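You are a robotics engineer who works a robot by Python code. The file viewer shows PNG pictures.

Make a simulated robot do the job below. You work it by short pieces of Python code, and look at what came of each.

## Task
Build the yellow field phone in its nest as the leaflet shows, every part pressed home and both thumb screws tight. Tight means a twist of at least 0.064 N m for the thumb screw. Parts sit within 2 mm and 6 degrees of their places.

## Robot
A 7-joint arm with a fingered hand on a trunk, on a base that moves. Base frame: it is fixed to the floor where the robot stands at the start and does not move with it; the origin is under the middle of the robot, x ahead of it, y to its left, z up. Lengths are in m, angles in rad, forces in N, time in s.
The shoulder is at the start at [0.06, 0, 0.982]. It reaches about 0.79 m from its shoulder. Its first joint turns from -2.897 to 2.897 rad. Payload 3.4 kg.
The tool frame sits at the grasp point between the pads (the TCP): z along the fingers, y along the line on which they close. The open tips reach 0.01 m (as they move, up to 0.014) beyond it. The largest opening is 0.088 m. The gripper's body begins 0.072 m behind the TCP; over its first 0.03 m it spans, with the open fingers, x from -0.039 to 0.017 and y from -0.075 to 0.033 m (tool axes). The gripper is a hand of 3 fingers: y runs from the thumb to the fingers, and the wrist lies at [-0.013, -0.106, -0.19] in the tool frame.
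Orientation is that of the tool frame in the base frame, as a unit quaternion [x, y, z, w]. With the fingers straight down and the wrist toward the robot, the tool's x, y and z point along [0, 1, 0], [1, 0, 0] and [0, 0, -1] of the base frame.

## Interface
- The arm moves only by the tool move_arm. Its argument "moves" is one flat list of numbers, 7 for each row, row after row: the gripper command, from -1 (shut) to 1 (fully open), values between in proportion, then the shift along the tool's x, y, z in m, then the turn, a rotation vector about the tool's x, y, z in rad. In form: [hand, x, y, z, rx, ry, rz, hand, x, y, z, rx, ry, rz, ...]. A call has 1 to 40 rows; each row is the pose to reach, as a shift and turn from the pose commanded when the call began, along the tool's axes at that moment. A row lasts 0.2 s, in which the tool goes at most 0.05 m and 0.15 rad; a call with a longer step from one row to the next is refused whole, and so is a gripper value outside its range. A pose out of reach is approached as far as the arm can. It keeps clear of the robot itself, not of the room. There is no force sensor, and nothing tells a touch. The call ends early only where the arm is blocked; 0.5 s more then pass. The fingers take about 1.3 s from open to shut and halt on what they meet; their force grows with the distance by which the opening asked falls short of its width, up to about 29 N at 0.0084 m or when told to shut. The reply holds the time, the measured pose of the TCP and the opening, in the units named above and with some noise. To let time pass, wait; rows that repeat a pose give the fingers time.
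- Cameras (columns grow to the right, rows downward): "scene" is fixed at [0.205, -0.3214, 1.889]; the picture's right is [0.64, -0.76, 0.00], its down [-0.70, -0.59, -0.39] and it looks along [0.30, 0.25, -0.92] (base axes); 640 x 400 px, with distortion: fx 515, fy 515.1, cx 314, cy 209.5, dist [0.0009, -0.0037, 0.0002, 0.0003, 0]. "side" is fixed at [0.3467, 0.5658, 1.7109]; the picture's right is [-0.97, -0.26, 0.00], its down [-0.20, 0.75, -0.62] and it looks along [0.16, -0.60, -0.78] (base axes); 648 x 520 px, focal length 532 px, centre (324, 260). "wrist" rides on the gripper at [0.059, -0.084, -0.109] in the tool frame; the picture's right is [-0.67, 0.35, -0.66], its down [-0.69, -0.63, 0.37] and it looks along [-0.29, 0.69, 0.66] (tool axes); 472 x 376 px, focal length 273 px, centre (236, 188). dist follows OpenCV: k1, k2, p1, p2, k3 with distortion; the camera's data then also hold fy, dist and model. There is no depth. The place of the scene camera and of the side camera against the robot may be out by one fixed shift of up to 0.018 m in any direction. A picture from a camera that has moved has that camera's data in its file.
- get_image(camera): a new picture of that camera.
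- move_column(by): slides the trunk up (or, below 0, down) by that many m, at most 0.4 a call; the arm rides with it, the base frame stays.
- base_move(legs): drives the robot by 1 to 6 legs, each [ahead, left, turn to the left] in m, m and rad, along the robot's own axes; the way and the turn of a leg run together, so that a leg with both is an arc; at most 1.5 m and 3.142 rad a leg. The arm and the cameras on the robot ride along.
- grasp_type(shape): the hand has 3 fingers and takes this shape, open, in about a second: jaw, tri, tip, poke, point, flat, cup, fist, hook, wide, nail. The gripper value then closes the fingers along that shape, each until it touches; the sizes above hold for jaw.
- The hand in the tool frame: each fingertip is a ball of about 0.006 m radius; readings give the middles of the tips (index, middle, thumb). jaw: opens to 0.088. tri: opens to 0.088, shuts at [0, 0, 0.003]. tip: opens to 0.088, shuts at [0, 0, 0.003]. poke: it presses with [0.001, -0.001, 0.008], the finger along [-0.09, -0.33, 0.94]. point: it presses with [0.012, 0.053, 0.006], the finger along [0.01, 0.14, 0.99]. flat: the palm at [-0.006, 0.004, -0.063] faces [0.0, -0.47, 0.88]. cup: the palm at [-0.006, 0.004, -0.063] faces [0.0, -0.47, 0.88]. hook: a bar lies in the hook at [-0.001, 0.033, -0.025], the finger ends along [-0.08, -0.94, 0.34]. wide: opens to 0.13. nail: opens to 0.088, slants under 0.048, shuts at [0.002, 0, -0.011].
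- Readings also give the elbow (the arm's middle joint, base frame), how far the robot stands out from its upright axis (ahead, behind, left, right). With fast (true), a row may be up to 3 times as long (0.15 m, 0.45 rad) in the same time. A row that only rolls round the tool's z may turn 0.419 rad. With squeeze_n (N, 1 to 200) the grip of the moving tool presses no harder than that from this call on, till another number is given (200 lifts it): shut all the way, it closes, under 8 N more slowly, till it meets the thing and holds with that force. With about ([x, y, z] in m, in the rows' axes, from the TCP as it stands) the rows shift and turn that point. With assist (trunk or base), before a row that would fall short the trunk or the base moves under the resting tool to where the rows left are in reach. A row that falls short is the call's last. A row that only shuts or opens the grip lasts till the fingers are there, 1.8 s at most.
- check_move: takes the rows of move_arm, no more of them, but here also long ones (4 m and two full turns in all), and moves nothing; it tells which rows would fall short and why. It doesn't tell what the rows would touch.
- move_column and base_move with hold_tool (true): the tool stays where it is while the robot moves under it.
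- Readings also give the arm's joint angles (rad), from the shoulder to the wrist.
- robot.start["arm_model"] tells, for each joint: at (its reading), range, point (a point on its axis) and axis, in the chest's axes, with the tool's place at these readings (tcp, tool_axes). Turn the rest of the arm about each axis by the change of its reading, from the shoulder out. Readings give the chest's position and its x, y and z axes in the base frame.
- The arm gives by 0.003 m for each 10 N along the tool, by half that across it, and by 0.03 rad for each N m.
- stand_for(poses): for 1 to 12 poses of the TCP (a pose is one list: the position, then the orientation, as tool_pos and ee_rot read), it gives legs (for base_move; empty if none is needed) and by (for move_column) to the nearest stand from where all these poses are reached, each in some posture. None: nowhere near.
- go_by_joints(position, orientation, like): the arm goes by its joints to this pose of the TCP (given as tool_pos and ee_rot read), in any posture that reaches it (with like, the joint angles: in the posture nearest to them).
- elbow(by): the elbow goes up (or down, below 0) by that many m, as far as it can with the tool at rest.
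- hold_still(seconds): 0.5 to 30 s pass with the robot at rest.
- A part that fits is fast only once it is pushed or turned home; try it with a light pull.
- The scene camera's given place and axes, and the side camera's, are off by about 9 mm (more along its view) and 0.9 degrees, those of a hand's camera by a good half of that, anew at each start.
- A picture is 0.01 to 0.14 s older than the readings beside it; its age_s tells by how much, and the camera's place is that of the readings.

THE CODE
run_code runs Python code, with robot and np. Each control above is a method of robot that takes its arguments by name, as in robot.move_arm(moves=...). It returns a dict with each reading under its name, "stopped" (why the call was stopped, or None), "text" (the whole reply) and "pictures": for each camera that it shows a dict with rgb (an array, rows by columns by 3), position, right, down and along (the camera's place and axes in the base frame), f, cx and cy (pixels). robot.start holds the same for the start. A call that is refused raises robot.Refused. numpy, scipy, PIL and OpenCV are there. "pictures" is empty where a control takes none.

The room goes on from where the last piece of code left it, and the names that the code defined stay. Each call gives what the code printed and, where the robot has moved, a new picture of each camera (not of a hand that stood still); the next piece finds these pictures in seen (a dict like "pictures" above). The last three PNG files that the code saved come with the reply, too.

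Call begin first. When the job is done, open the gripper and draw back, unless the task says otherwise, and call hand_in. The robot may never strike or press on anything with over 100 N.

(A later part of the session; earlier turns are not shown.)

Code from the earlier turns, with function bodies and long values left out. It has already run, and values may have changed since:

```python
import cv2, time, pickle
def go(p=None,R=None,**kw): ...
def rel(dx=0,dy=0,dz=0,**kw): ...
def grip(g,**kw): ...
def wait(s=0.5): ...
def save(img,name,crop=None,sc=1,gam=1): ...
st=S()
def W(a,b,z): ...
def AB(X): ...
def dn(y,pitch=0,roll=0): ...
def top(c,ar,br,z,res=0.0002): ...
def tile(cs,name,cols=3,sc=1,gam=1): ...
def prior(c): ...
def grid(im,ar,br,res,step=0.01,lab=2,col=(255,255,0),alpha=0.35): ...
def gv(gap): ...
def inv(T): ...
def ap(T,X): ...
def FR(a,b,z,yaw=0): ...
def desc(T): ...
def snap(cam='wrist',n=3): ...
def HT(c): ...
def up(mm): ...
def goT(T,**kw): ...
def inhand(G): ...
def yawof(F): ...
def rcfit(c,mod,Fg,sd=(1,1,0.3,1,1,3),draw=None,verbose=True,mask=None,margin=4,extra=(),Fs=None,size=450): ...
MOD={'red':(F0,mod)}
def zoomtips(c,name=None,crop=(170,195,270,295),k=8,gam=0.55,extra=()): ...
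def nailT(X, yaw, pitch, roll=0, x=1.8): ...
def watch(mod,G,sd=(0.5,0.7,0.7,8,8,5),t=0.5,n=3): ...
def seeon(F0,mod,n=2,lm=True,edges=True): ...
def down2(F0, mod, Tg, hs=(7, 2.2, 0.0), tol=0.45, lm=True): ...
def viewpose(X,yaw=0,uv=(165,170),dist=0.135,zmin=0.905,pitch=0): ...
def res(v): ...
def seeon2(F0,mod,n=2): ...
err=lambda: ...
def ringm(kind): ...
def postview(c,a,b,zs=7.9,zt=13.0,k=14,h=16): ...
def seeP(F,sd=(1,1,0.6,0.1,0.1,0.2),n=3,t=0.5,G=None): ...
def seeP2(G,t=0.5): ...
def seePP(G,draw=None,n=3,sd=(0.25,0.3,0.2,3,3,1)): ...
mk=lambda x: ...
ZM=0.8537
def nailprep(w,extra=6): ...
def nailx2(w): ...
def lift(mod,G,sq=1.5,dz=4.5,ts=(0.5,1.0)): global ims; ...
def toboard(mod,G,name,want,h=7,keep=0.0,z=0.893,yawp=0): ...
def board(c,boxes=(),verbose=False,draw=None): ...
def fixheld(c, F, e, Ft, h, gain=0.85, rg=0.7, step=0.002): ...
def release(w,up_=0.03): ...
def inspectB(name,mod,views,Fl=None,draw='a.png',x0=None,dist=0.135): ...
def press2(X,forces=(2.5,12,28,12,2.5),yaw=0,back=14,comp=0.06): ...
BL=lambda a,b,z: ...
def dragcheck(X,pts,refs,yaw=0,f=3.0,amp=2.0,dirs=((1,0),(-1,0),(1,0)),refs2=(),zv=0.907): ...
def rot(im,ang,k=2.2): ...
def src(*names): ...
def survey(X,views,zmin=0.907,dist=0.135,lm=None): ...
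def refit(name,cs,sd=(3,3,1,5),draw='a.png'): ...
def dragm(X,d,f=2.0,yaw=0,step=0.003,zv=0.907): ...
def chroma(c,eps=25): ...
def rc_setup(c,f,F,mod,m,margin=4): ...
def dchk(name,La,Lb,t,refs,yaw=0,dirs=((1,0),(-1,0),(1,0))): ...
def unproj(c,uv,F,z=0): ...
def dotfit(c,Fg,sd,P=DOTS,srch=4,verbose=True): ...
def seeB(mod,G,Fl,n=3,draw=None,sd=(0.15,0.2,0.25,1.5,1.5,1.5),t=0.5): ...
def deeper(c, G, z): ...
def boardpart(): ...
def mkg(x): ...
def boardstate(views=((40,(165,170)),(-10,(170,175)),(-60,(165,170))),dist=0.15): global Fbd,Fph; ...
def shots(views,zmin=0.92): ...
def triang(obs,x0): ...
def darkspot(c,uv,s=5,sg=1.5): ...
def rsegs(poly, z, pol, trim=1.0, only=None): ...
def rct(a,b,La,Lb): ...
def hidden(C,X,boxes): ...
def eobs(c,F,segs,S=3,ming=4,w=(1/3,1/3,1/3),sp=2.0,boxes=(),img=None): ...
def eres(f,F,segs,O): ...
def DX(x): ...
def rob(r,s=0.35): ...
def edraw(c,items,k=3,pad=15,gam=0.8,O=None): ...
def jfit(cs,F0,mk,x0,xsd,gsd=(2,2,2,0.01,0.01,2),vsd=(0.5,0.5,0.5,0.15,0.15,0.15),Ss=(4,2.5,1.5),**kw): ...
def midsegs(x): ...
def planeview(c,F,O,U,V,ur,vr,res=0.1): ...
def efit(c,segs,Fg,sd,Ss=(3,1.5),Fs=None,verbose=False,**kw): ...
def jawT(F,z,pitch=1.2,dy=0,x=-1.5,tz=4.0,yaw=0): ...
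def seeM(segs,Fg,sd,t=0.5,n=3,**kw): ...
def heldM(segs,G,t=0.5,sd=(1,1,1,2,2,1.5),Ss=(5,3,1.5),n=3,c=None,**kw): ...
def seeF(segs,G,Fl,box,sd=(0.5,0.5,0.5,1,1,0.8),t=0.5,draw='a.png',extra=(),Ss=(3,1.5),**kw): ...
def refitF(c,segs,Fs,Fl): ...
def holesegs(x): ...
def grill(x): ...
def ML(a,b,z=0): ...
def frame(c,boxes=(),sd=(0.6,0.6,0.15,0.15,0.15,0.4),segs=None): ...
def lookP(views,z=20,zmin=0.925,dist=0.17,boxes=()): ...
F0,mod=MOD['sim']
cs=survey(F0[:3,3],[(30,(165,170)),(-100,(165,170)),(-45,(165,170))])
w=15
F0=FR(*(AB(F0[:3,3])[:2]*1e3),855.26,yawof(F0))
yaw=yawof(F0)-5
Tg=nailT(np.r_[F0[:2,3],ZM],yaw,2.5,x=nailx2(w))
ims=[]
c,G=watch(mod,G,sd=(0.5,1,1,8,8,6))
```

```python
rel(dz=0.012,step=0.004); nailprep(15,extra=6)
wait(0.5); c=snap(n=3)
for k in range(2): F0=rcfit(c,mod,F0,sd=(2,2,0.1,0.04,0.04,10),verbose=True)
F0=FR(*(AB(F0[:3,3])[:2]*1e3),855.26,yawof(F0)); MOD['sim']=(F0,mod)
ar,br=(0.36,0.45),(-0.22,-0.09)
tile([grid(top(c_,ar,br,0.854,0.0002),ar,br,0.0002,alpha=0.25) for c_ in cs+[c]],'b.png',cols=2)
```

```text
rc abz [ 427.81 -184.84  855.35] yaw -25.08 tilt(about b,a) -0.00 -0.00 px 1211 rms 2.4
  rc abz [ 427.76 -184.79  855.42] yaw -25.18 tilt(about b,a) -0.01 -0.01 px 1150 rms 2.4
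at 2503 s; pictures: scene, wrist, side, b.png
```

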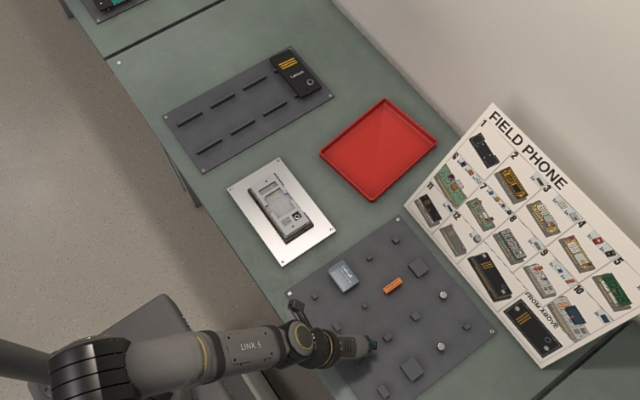

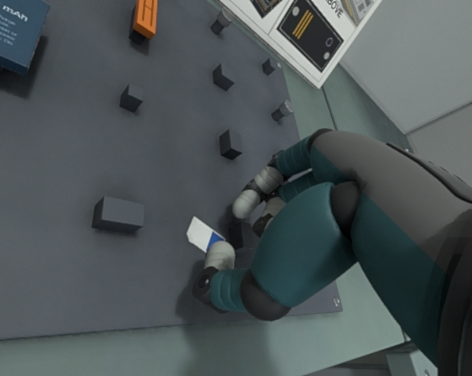

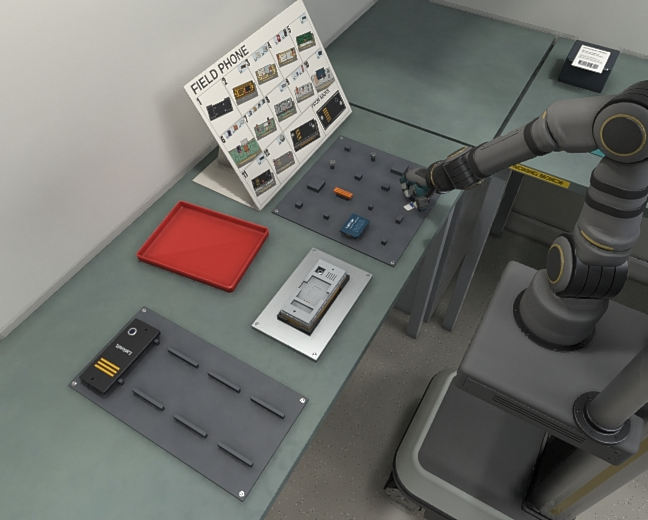

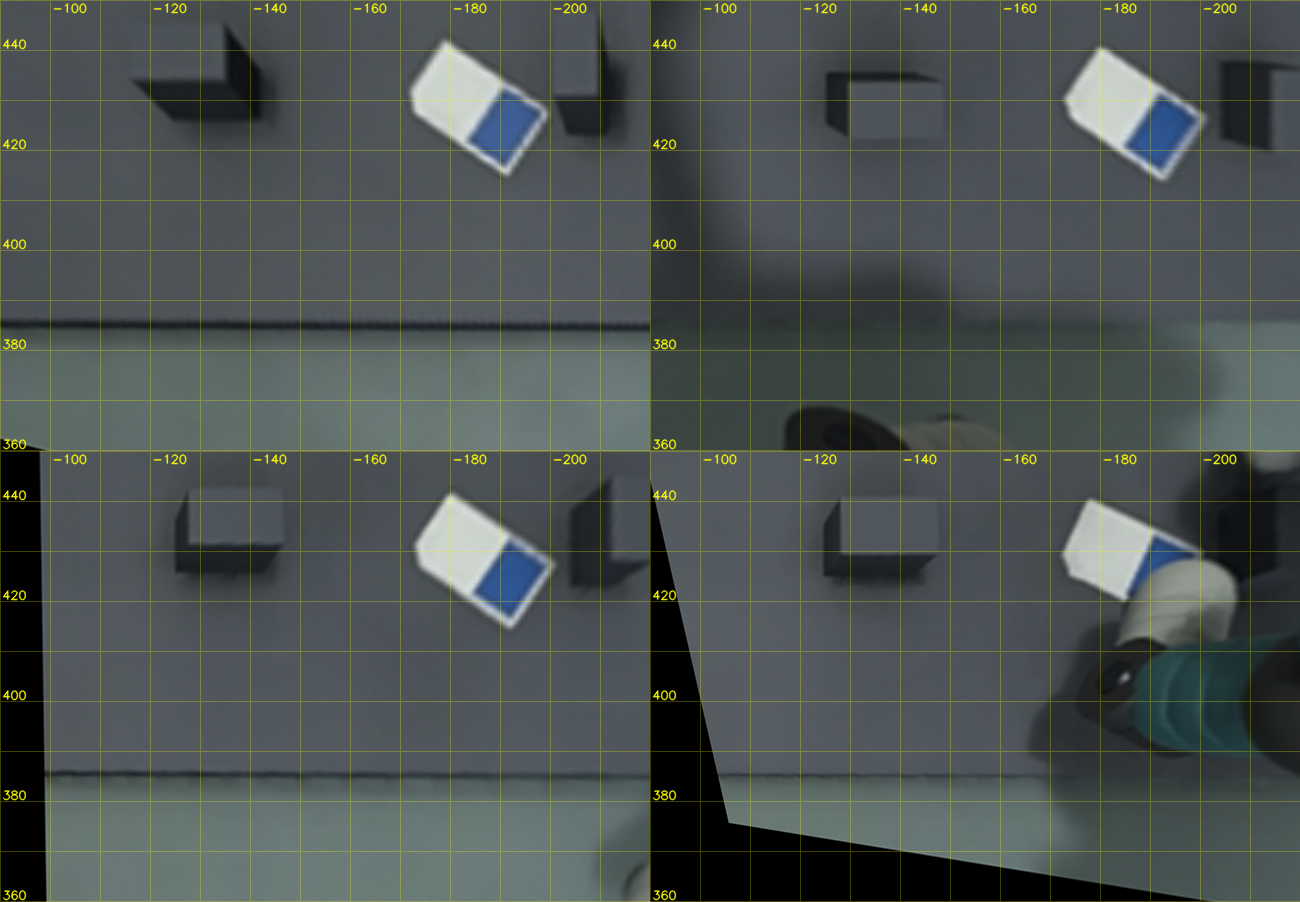

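```python
yaw=yawof(F0)-7
Tg=nailT(np.r_[F0[:2,3],ZM],yaw,2.5,x=nailx2(w)-3)
c,G,F=down2(F0,mod,Tg,hs=(7,2.0,-0.6),lm=False)
grip(-1,squeeze_n=1.5); ims=[]; c,G=watch(mod,G,sd=(0.5,1,0.3,1,1,6))
z0=st.p[2]
def slide(a,b,y,dz=0):
    global G,c,F
    T=nailT(W(a/1e3,b/1e3,ZM),y,2.5,x=nailx2(w)-3); go(np.r_[T[:2,3],z0+dz/1e3],T[:3,:3],step=0.003,rstep=0.05)
    wait(0.5); c=snap(n=3); Fg=HT(c)@G; Fg=FR(*(AB(Fg[:3,3])[:2]*1e3),855.26,yawof(Fg))
    for k in range(2): F=rcfit(c,mod,Fg,sd=(2,2,0.1,0.04,0.04,8),verbose=False); Fg=FR(*(AB(F[:3,3])[:2]*1e3),855.26,yawof(F))
    G=inv(HT(c))@F; print(desc(F),inhand(G),st.last['finger_gap'],(c['tips'][[0,2]]*1e3).round(1).tolist(),np.round(st.fq,1)); ims.append(zoomtips(c,crop=(185,175,275,275),k=5,gam=0.55,extra=[(F,mod)]))
slide(419,-180,yaw-6); tile(ims,'c.png',cols=3)
```

```text
cmdz 857.2 z-cmd 0.1 read-cmd 0.4 in hand xyz [-1.14 -0.42  1.99] tilt about y 0.1 about x 2.6 [[2.1, 16.0, -9.1], [1.9, -16.6, -12.0]] [1039.    3.]
  cmdz 852.2 z-cmd -0.1 read-cmd 0.1 in hand xyz [ 0.68 -0.82 -3.28] tilt about y 0.2 about x 2.4 [[2.1, 16.0, -9.1], [1.9, -16.6, -12.0]] [1195.    3.]
  cmdz 852.2 z-cmd -0.3 read-cmd -0.4 in hand xyz [-0.36 -0.33 -3.45] tilt about y 0.1 about x 2.5 [[2.1, 16.0, -9.1], [1.9, -16.6, -12.0]] [1127.     2.9]
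  cmdz 849.6 z-cmd 0.1 read-cmd 0.5 in hand xyz [-0.56 -1.44 -5.67] tilt about y 0.1 about x 2.6 [[2.1, 16.0, -9.1], [2.1, -17.7, -12.1]] [1180.     2.7]
  err tool xy [-0.01  1.04]
  t 2509.0 in hand xyz [-0.61 -2.39 -5.62] tilt about y 0.4 about x 3.1 gap 0.0119 [[2.7, 9.1, -10.7], [2.3, -13.5, -12.7]] [795.    2.7]
abz [ 417.64 -180.92  855.25] yaw -32.11 tilt(about b,a) 0.01 0.01 in hand xyz [-0.69 -1.9  -5.34] tilt about y -0.1 about x 2.4 0.0104 [[2.7, 9.1, -10.7], [2.3, -13.5, -12.7]] [803.    2.8]
at 2511 s; pictures: scene, wrist, side, c.png
```

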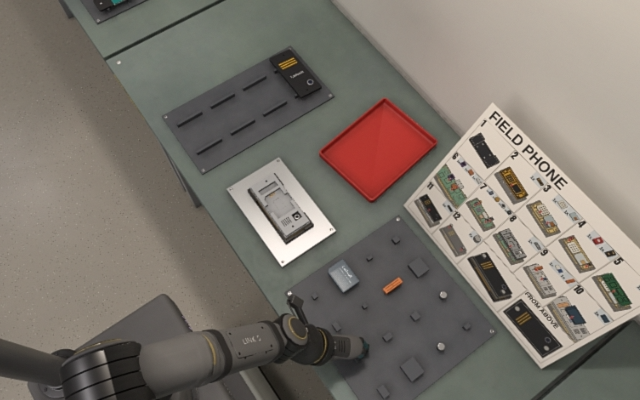

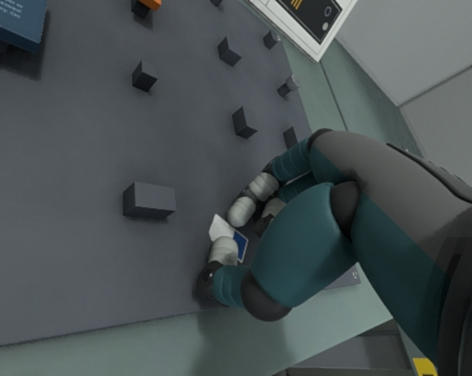

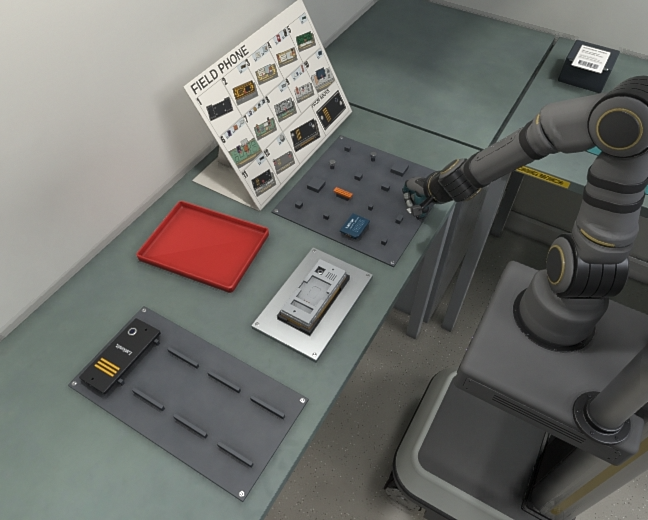

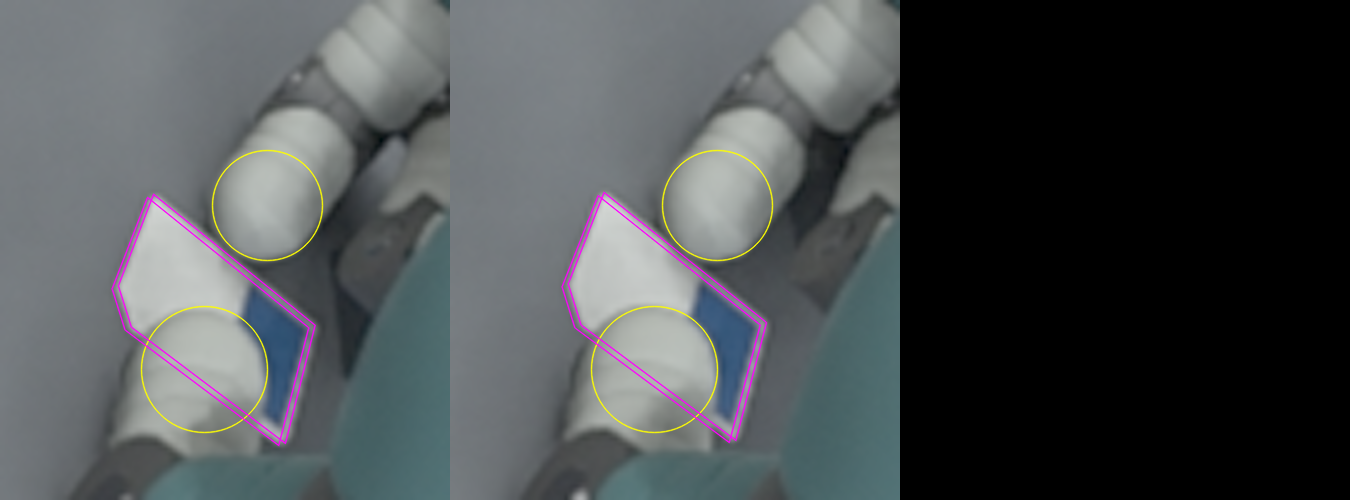

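```python
ims=[]
for a_,b_,y_ in ((407,-171,-58),(398,-161,-78),(392,-152,-96)):
    slide(a_,b_,y_)
    if st.last['finger_gap']<0.007: print('lost'); break
tile(ims,'c.png',cols=3)
```

```text
abz [ 407.19 -170.33  855.26] yaw -50.83 tilt(about b,a) 0.00 0.01 in hand xyz [-0.73 -1.74 -5.22] tilt about y 0.1 about x 2.6 0.0104 [[2.7, 9.1, -10.7], [2.3, -13.5, -12.7]] [794.    3.2]
abz [ 397.92 -161.    855.26] yaw -70.83 tilt(about b,a) 0.01 0.00 in hand xyz [-1.43 -0.7  -3.94] tilt about y -0.1 about x 2.4 0.0098 [[2.7, 9.1, -10.7], [2.3, -13.5, -12.7]] [797.    3.4]
abz [ 391.68 -152.58  855.29] yaw -86.75 tilt(about b,a) 0.00 -0.00 in hand xyz [-1.57 -0.9  -4.79] tilt about y -0.1 about x 2.4 0.0101 [[2.7, 9.1, -10.7], [2.3, -13.5, -12.7]] [735.   4.]
at 2518 s; pictures: scene, wrist, side, c.png
```

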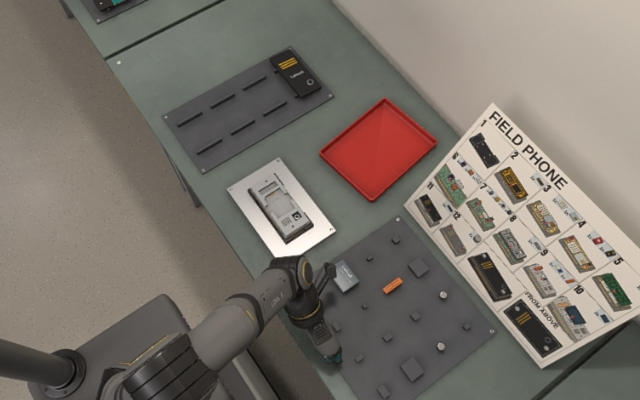

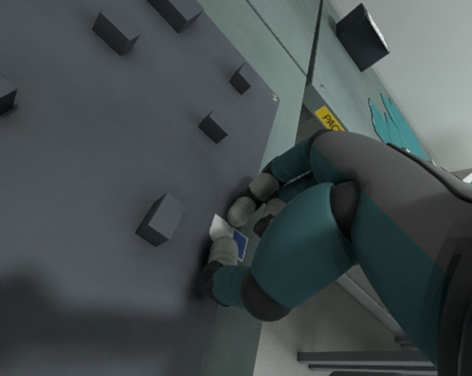

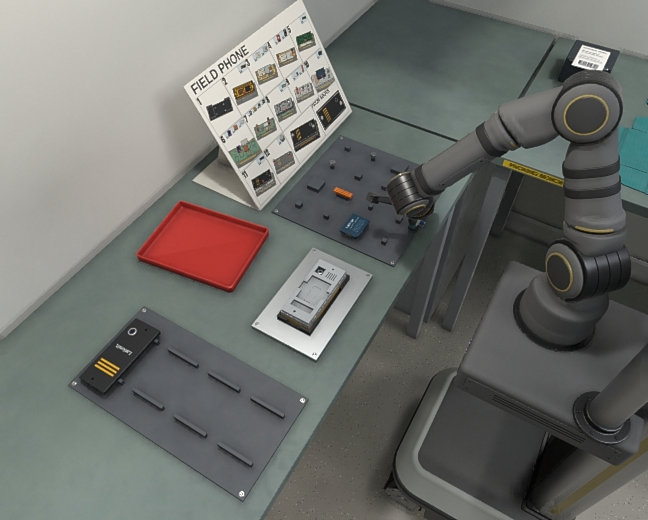

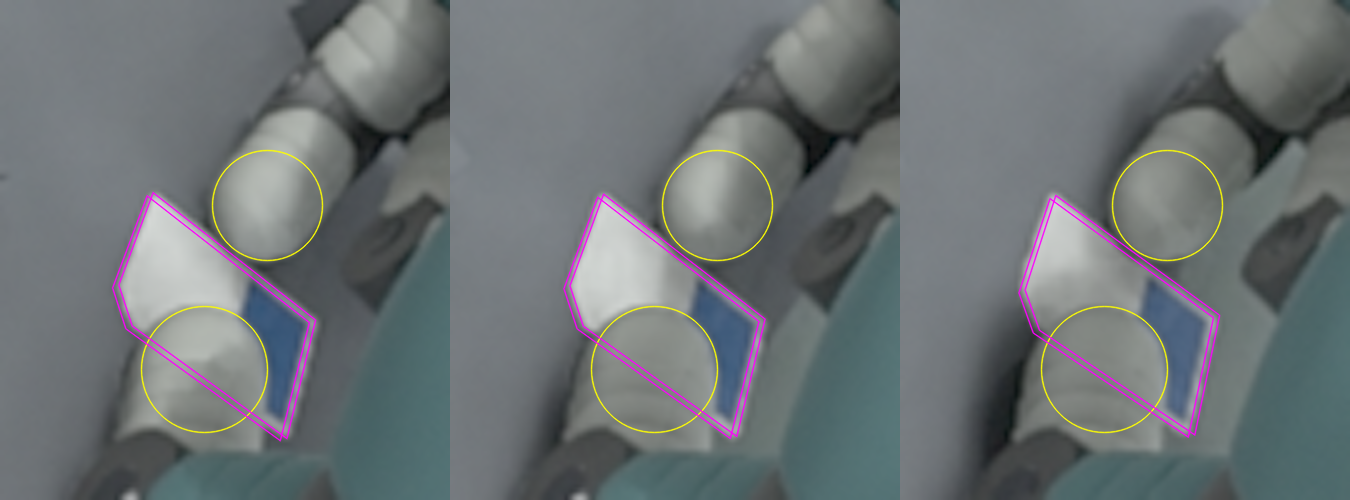

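```python
ims=[]; G=deeper(c,G,-5.2)
rel(dz=0.003,step=0.0008)
for t in (0.5,1.5): c,G=watch(mod,G,t=t,sd=(0.4,0.5,0.6,6,8,5))
tile(ims,'c.png',cols=3)
```

```text
t 2520.0 in hand xyz [-0.88 -1.43 -4.6 ] tilt about y -6.9 about x 4.6 gap 0.0 [[2.9, 3.9, -10.2], [2.6, -5.7, -11.2]] [405.    2.8]
  t 2521.5 in hand xyz [-0.85 -1.59 -4.39] tilt about y -4.8 about x 5.0 gap 0.0 [[2.9, 2.6, -9.5], [2.2, -6.9, -11.4]] [407.    2.4]
at 2522 s; pictures: scene, wrist, side, c.png
```

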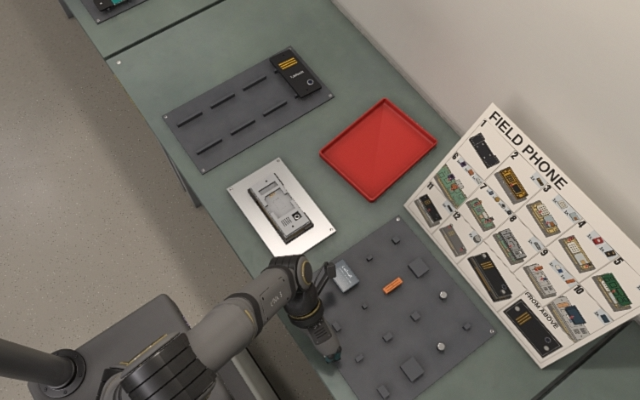

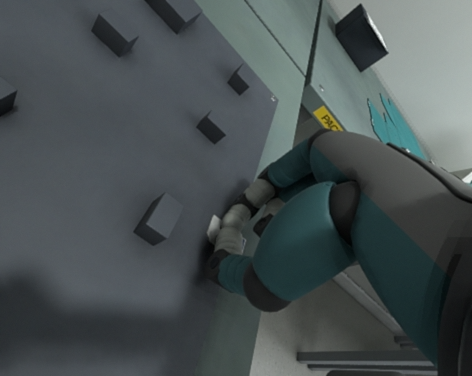

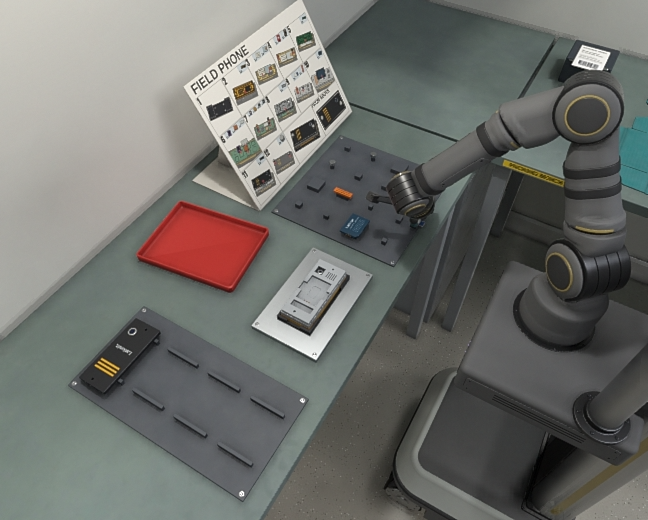

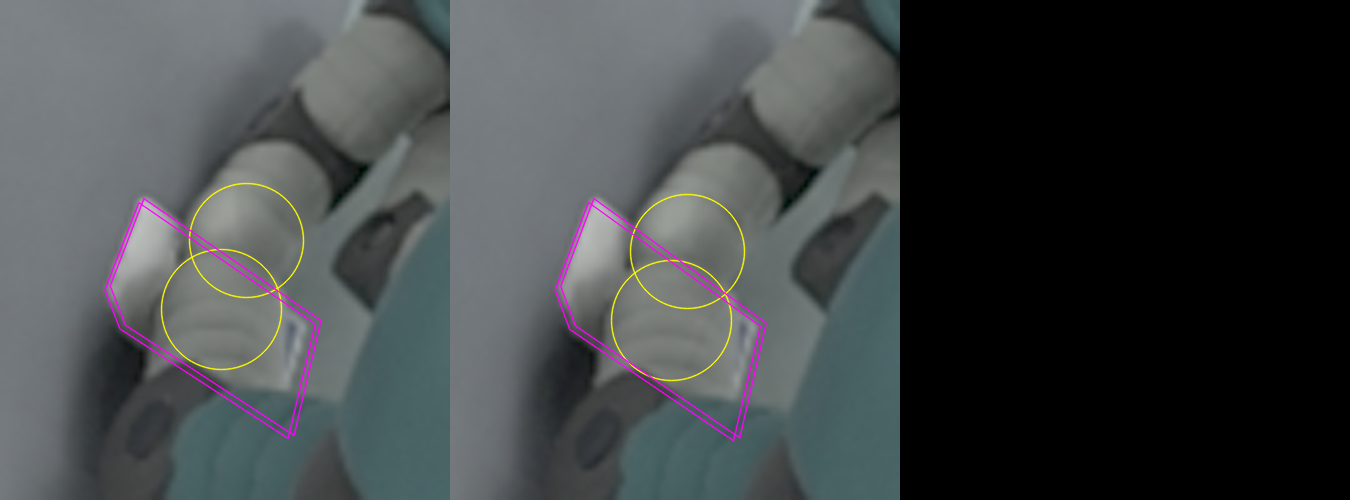

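```python
rel(dz=0.012,step=0.004); nailprep(15,extra=6)
def cardpose(c,Fg):
    for k in range(2): F=rcfit(c,mod,Fg,sd=(2,2,0.1,0.04,0.04,8),verbose=False); Fg=FR(*(AB(F[:3,3])[:2]*1e3),855.26,yawof(F))
    return Fg
F0=FR(391.7,-152.6,855.26,-87)
cs=survey(F0[:3,3],[(-96,(175,190)),(-55,(175,190))],zmin=0.885,dist=0.12)
F0=cardpose(cs[0],F0); print(desc(F0),desc(cardpose(cs[1],F0)))
ar,br=(0.365,0.415),(-0.18,-0.12)
tile([grid(top(c_,ar,br,z,0.0001),ar,br,0.0001,step=0.005,alpha=0.25) for z in (0.854,) for c_ in cs],'b.png',cols=2)
```

```text
fitobj: nothing seen
Traceback (most recent call last):
  File "code191", line 5, in survey
    p=viewpose(X,y,uv,dist,zmin=zmin); path([(np.r_[st.p[:2],max(st.p[2],zmin)],st.R),(p,dn(y))]); wait(0.5); c=snap(n=3)
                                       ~~~~^^^^^^^^^^^^^^^^^^^^^^^^^^^^^^^^^^^^^^^^^^^^^^^^^^^^^^
  File "code154", line 14, in path
    return send(rows,g,**kw)
  File "code64", line 8, in send
    r=_send(rows[:n],g[:n] if hasattr(g,'__len__') else g,**kw); rows=rows[n:]
  File "code65", line 6, in _send
    r=_send2(rows,g,**kw)
RuntimeError: would fall short: row 6, 7 (row 6: joint 4 at its end (1 is at the shoulder); short by 0.003 m and 0.052 rad; the last pose is in reach with the trunk moved by -0.05 m; with assist the robot looks for a place from which the rows are in reach)
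at 2525 s; pictures: scene, wrist, side
```

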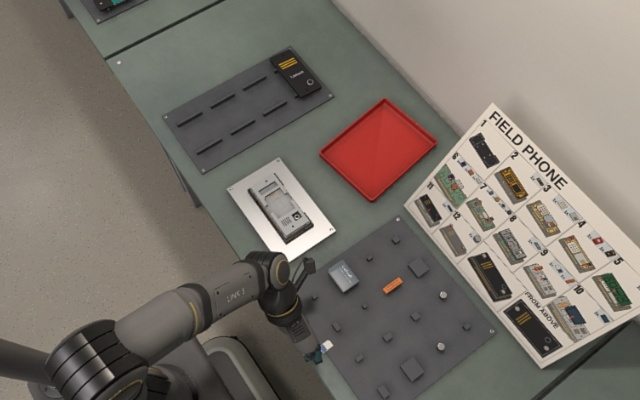

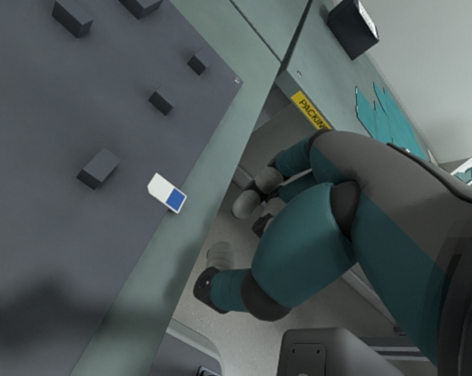

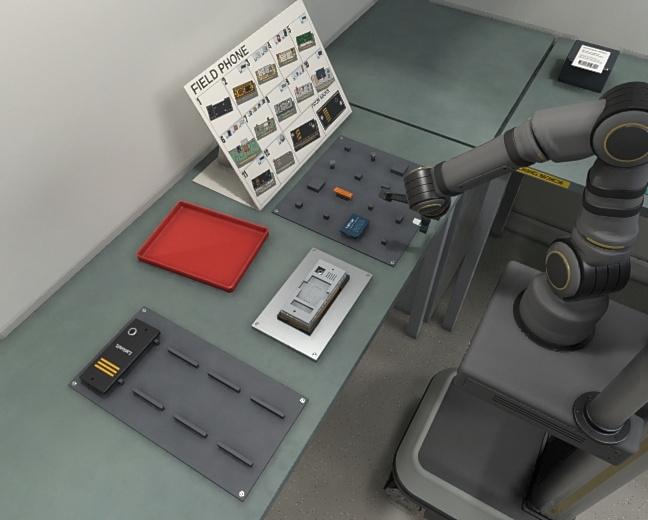

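```python
c=snap(n=4); F0=cardpose(c,F0); print(desc(F0))
ar,br=(0.365,0.415),(-0.18,-0.12)
save(grid(top(c,ar,br,0.854,0.0001),ar,br,0.0001,step=0.005,alpha=0.25),'b.png')
```

```text
abz [ 392.12 -151.54  855.26] yaw -89.33 tilt(about b,a) 0.00 0.00
at 2525 s; pictures: b.png
```

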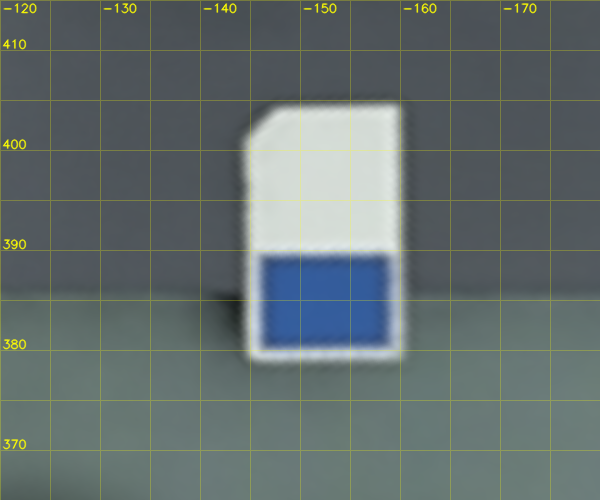

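```python
yaw=-96.5
Tg=nailT(np.r_[F0[:2,3],ZM],yaw,2.5,x=nailx2(w)-4)
go(np.r_[Tg[:2,3],0.885],Tg[:3,:3])
c,G,F=down2(F0,mod,Tg,hs=(7,2.0,-0.8),lm=False)
grip(-1,squeeze_n=1.5); ims=[]; c,G=watch(mod,G,sd=(0.5,1,0.3,1,1,6))
go(st.p+W(-0.0042,0,0),step=0.0015); c,G=watch(mod,G,sd=(0.5,1,0.3,1,1,6)); Fg=HT(c)@G; print(desc(Fg))
release(15,up_=0.024); nailprep(15,extra=6)
p=viewpose(Fg[:3,3],-96,(175,190),0.12,zmin=0.885); go(p,dn(-96)); wait(0.5); c=snap(n=4); F0=cardpose(c,FR(*(AB(Fg[:3,3])[:2]*1e3),855.26,yawof(Fg))); print(desc(F0))
save(grid(top(c,ar,br,0.854,0.0001),ar,br,0.0001,step=0.005,alpha=0.25),'b.png')
```

```text
cmdz 857.2 z-cmd -0.5 read-cmd -0.7 in hand xyz [-2.1  -1.49  1.39] tilt about y -0.1 about x 2.4 [[1.9, 15.8, -9.7], [1.0, -16.8, -11.4]] [956.   3.]
  cmdz 852.2 z-cmd -1.1 read-cmd -1.9 in hand xyz [-1.33 -0.66 -4.18] tilt about y -0.1 about x 2.4 [[1.9, 15.8, -9.7], [1.0, -16.8, -11.4]] [1112.     3.5]
  cmdz 849.4 z-cmd 0.2 read-cmd 0.5 in hand xyz [-2.16 -0.85 -5.77] tilt about y -0.1 about x 2.4 [[1.6, 17.0, -10.5], [0.7, -16.6, -12.1]] [1043.     3.3]
  err tool xy [0.62 0.45]
  t 2532.1 in hand xyz [-2.78 -1.91 -5.59] tilt about y 0.2 about x 4.5 gap 0.0117 [[3.2, 9.5, -10.9], [1.5, -14.0, -12.1]] [779.    3.5]
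  t 2533.5 in hand xyz [-2.73 -1.98 -5.67] tilt about y 0.8 about x 5.4 gap 0.0106 [[3.2, 9.5, -10.9], [3.1, -14.6, -11.4]] [697.    3.8]
abz [ 387.94 -149.65  854.59] yaw -91.95 tilt(about b,a) 2.94 1.22
abz [ 387.54 -150.14  855.26] yaw -97.36 tilt(about b,a) 0.00 0.00
at 2539 s; pictures: scene, wrist, side, b.png
```

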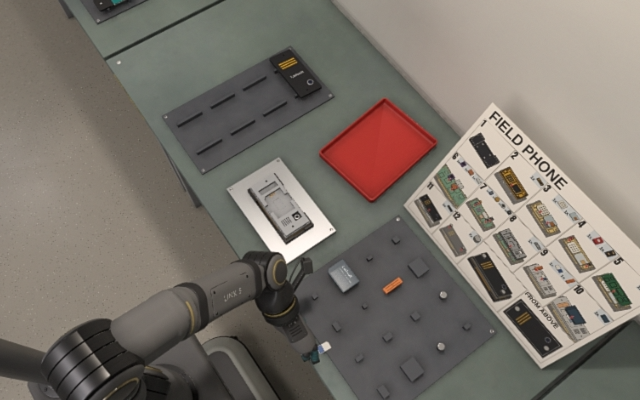

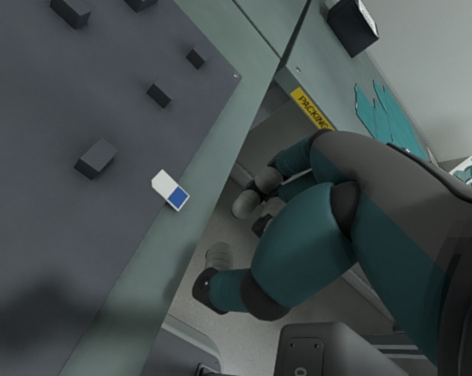

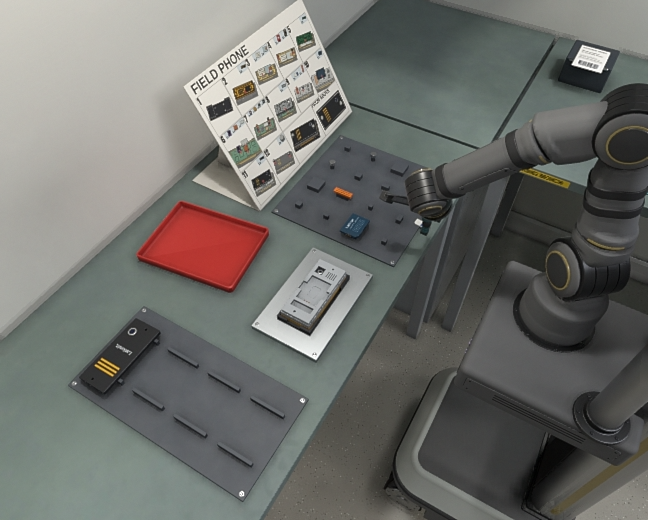

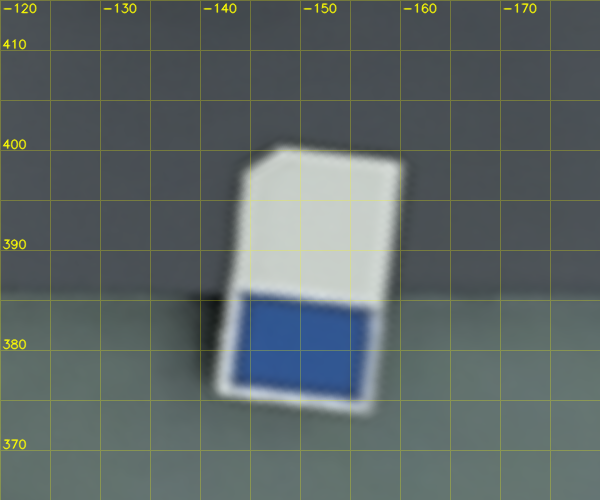

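```python
Xp=ap(F0,np.array([0,-7.2,0])/1e3); print(AB(Xp))
Tg=nailT(np.r_[Xp[:2],0.8519],-91,4.0,x=nailx2(w)); print(AB(Tg[:3,3]))
go(np.r_[Tg[:2,3],0.885],Tg[:3,:3])
c,G,F=down2(F0,mod,Tg,hs=(9,4.0,1.5,0),lm=False)
zoomtips(c,'a.png',crop=(160,165,290,305),k=6,extra=[(F,mod)])
```

```text
[ 0.3804 -0.1492  0.8553]
[ 0.3779 -0.1499  0.8484]
  cmdz 857.4 z-cmd -0.2 read-cmd -0.1 in hand xyz [ 9.09 -0.03  1.95] tilt about y -0.1 about x 4.3 [[1.8, 16.2, -10.0], [2.4, -16.6, -11.5]] [1372.     2.6]
  cmdz 852.4 z-cmd 0.2 read-cmd 0.6 in hand xyz [ 9.4   0.17 -2.72] tilt about y -0.1 about x 4.3 [[1.8, 16.2, -10.0], [2.4, -16.6, -11.5]] [1468.     2.7]
  cmdz 849.9 z-cmd -0.2 read-cmd -0.1 in hand xyz [ 9.95  0.46 -5.55] tilt about y -0.1 about x 4.2 [[1.8, 16.2, -10.0], [2.4, -16.6, -11.5]] [1510.    3.]
  cmdz 848.4 z-cmd 0.4 read-cmd 1.0 in hand xyz [ 9.48  0.48 -6.48] tilt about y -0.1 about x 4.2 [[1.8, 16.2, -10.0], [2.4, -16.6, -11.5]] [1555.     2.8]
  err tool xy [0.14 0.06]
at 2545 s; pictures: scene, wrist, side, a.png
```

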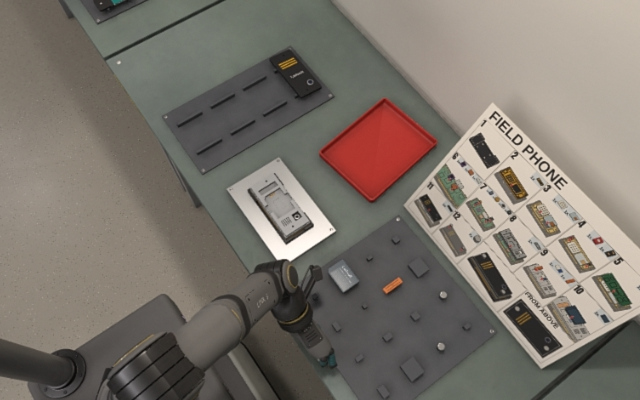

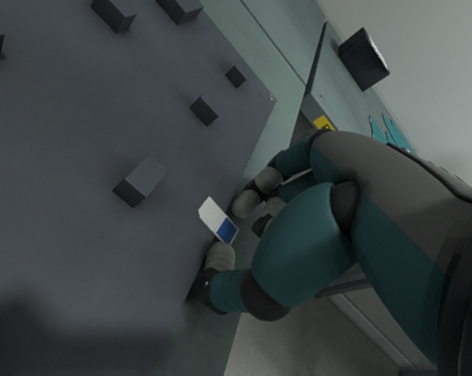

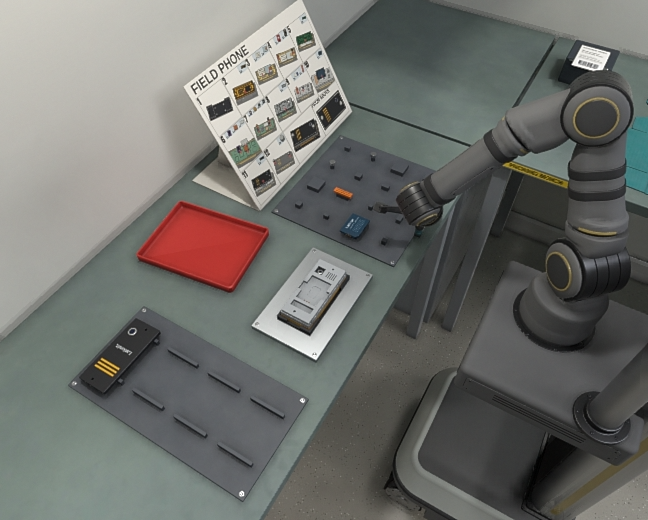

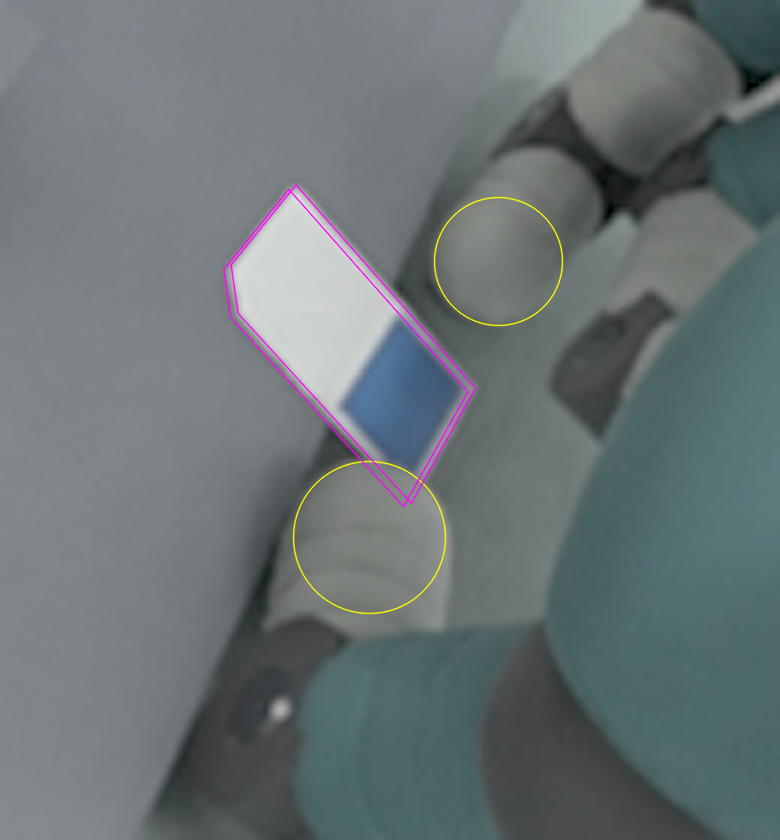

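```python
go(st.p+st.R@np.array([0,0.0013,0])-[0,0,0.0002],step=0.002); c,G,F=seeon(F0,mod,lm=False)
grip(-1,squeeze_n=1.5); ims=[]; c,G=watch(mod,G,sd=(0.5,1,0.5,6,6,10))
rel(dz=0.004,step=0.0015)
for t in (0.5,1.0): c,G=watch(mod,G,t=t,sd=(0.4,0.5,0.8,8,10,5))
tile(ims,'c.png',cols=3)
```

```text
cmdz 848.3 z-cmd -0.2 read-cmd -0.1 in hand xyz [ 9.95 -1.48 -7.26] tilt about y -0.1 about x 4.2 [[1.8, 16.2, -10.0], [2.4, -16.6, -11.5]] [1550.     2.8]
  t 2547.7 in hand xyz [ 8.95 -2.67 -7.59] tilt about y 27.4 about x 3.7 gap 0.0078 [[2.9, 7.3, -10.3], [1.0, -13.6, -10.9]] [1018.    3.]
  t 2549.3 in hand xyz [ 9.47 -2.3  -8.24] tilt about y 21.0 about x 16.0 gap 0.0001 [[4.6, 2.1, -10.2], [2.6, -5.8, -11.3]] [749.    4.4]
  t 2550.3 in hand xyz [10.   -2.58 -7.86] tilt about y 22.9 about x 20.9 gap 0.0001 [[3.1, 3.7, -9.8], [2.1, -8.0, -11.6]] [736.    4.5]
at 2550 s; pictures: scene, wrist, side, c.png
```

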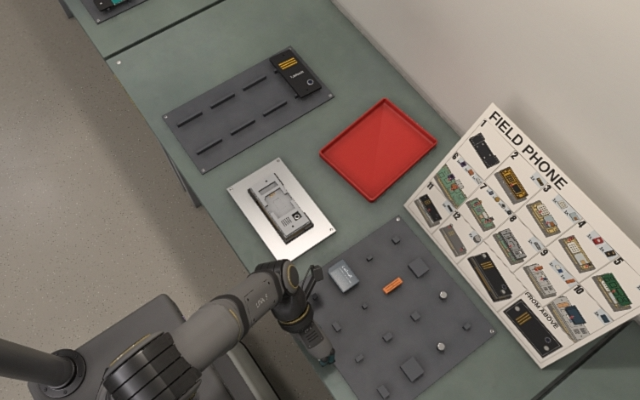

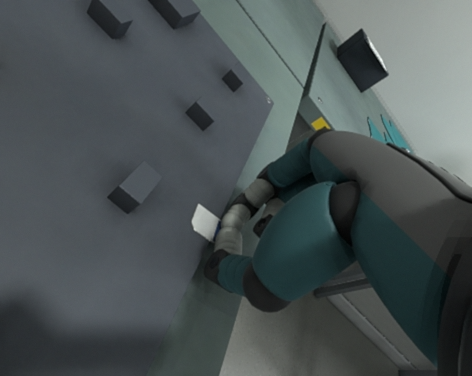

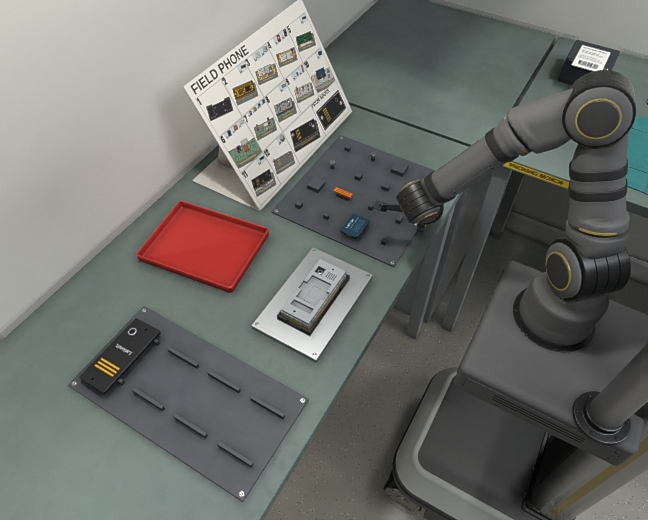

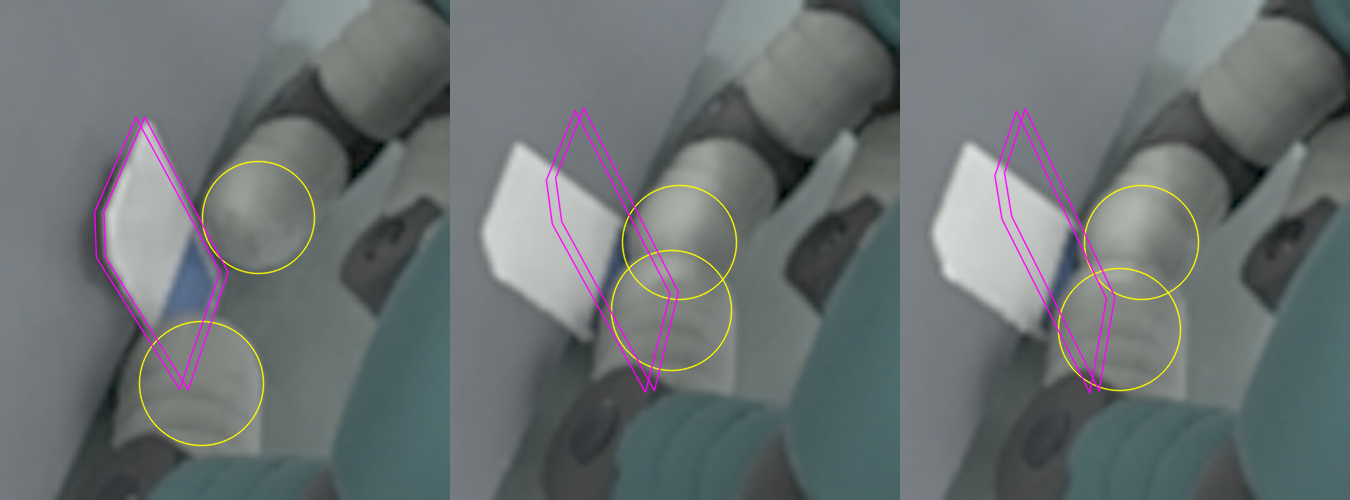

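```python
rel(dz=0.012,step=0.004); nailprep(15,extra=6); rel(dz=0.02,step=0.01)
p=viewpose(F0[:3,3],-96,(175,190),0.12,zmin=0.885); go(p,dn(-96)); wait(0.5); c=snap(n=4)
F0=cardpose(c,FR(388,-148,855.26,-84)); print(desc(F0),st.fq)
im0=grid(top(c,ar,br,0.854,0.0001),ar,br,0.0001,step=0.005,alpha=0.25)
def pshift(c0,c1,uv,h=8,s=5):
    k=4; g=lambda c,r:cv2.resize(c['rgb'][uv[1]-r:uv[1]+r+1,uv[0]-r:uv[0]+r+1].mean(2).astype(np.float32),None,fx=k,fy=k,interpolation=cv2.INTER_CUBIC)
    hp=lambda a:a-cv2.GaussianBlur(a,(0,0),12)
    m=cv2.matchTemplate(hp(g(c1,h+s)),hp(g(c0,h+s))[s*k:-s*k,s*k:-s*k],cv2.TM_CCOEFF_NORMED); j,i=np.unravel_index(m.argmax(),m.shape); return (np.array([i,j])-s*k)/k
grip(gv(0.0105),squeeze_n=200)
Tg=nailT(W(0.402,-0.095,ZM),-91,3.0,x=2.5); go(np.r_[Tg[:2,3],0.885],Tg[:3,:3]); goT(up(2.5)@Tg,step=0.006); wait(0.5); cc=[snap(n=8)]
for h in (1.2,0.4,-0.4,-1.2,-2.0,-2.8,-2.0,-1.2,-0.4,0.4,1.2,2.5):
    goT(up(h)@Tg,step=0.002); wait(0.5); cc.append(snap(n=8))
for c_ in cc: print('cmd %.2f read %.2f fk %.2f'%(c_['cp'][2]*1e3,c_['tp'][2]*1e3,prior(c_)[0][2]*1e3),'idx',pshift(cc[0],c_,(240,213)),'thumb',pshift(cc[0],c_,(226,245)),'tj',pshift(cc[0],c_,(208,281)))
tile([im0,zoomtips(cc[0],crop=(180,175,280,305),k=5),zoomtips(cc[6],crop=(180,175,280,305),k=5)],'b.png',cols=3)
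```

```text
abz [ 387.32 -148.79  855.26] yaw -83.04 tilt(about b,a) 0.00 0.00 (1389, np.float64(2.4094800831779914))
cmd 852.68 read 853.10 fk 852.71 idx [0. 0.] thumb [0. 0.] tj [0. 0.]
cmd 851.38 read 851.60 fk 851.71 idx [0. 0.] thumb [0. 0.] tj [0. 0.]
cmd 850.58 read 851.00 fk 851.29 idx [ 0.25 -0.25] thumb [0.75 0.  ] tj [ 0.25 -0.25]
cmd 849.78 read 850.70 fk 850.99 idx [0.25 0.  ] thumb [0.75 0.5 ] tj [0.   0.75]
cmd 848.98 read 850.10 fk 849.63 idx [ 0.5 -0.5] thumb [1. 0.] tj [0. 0.]
cmd 848.18 read 850.40 fk 849.97 idx [ 0.75 -0.5 ] thumb [1. 0.] tj [0.5  0.25]
cmd 847.38 read 850.50 fk 850.06 idx [ 0.5  -0.25] thumb [1. 0.] tj [0.5  0.25]
cmd 848.18 read 849.90 fk 849.34 idx [ 1.25 -0.75] thumb [1.25 0.25] tj [-0.25  0.75]
cmd 848.98 read 849.60 fk 850.06 idx [ 0.25 -0.5 ] thumb [-0.25 -0.5 ] tj [-0.75 -0.25]
cmd 849.78 read 852.10 fk 851.30 idx [ 0.   -0.25] thumb [0.   0.75] tj [-0.5  1. ]
cmd 850.58 read 851.50 fk 851.18 idx [ 0.   -0.25] thumb [0.   2.75] tj [-0.75  3.25]
cmd 851.38 read 851.40 fk 851.10 idx [ 0.25 -0.5 ] thumb [ 0.25 -0.5 ] tj [-0.5  0. ]
cmd 852.68 read 850.90 fk 851.96 idx [ 0.   -0.25] thumb [0. 0.] tj [-0.75  0.  ]
at 2571 s; pictures: scene, wrist, side, b.png
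```

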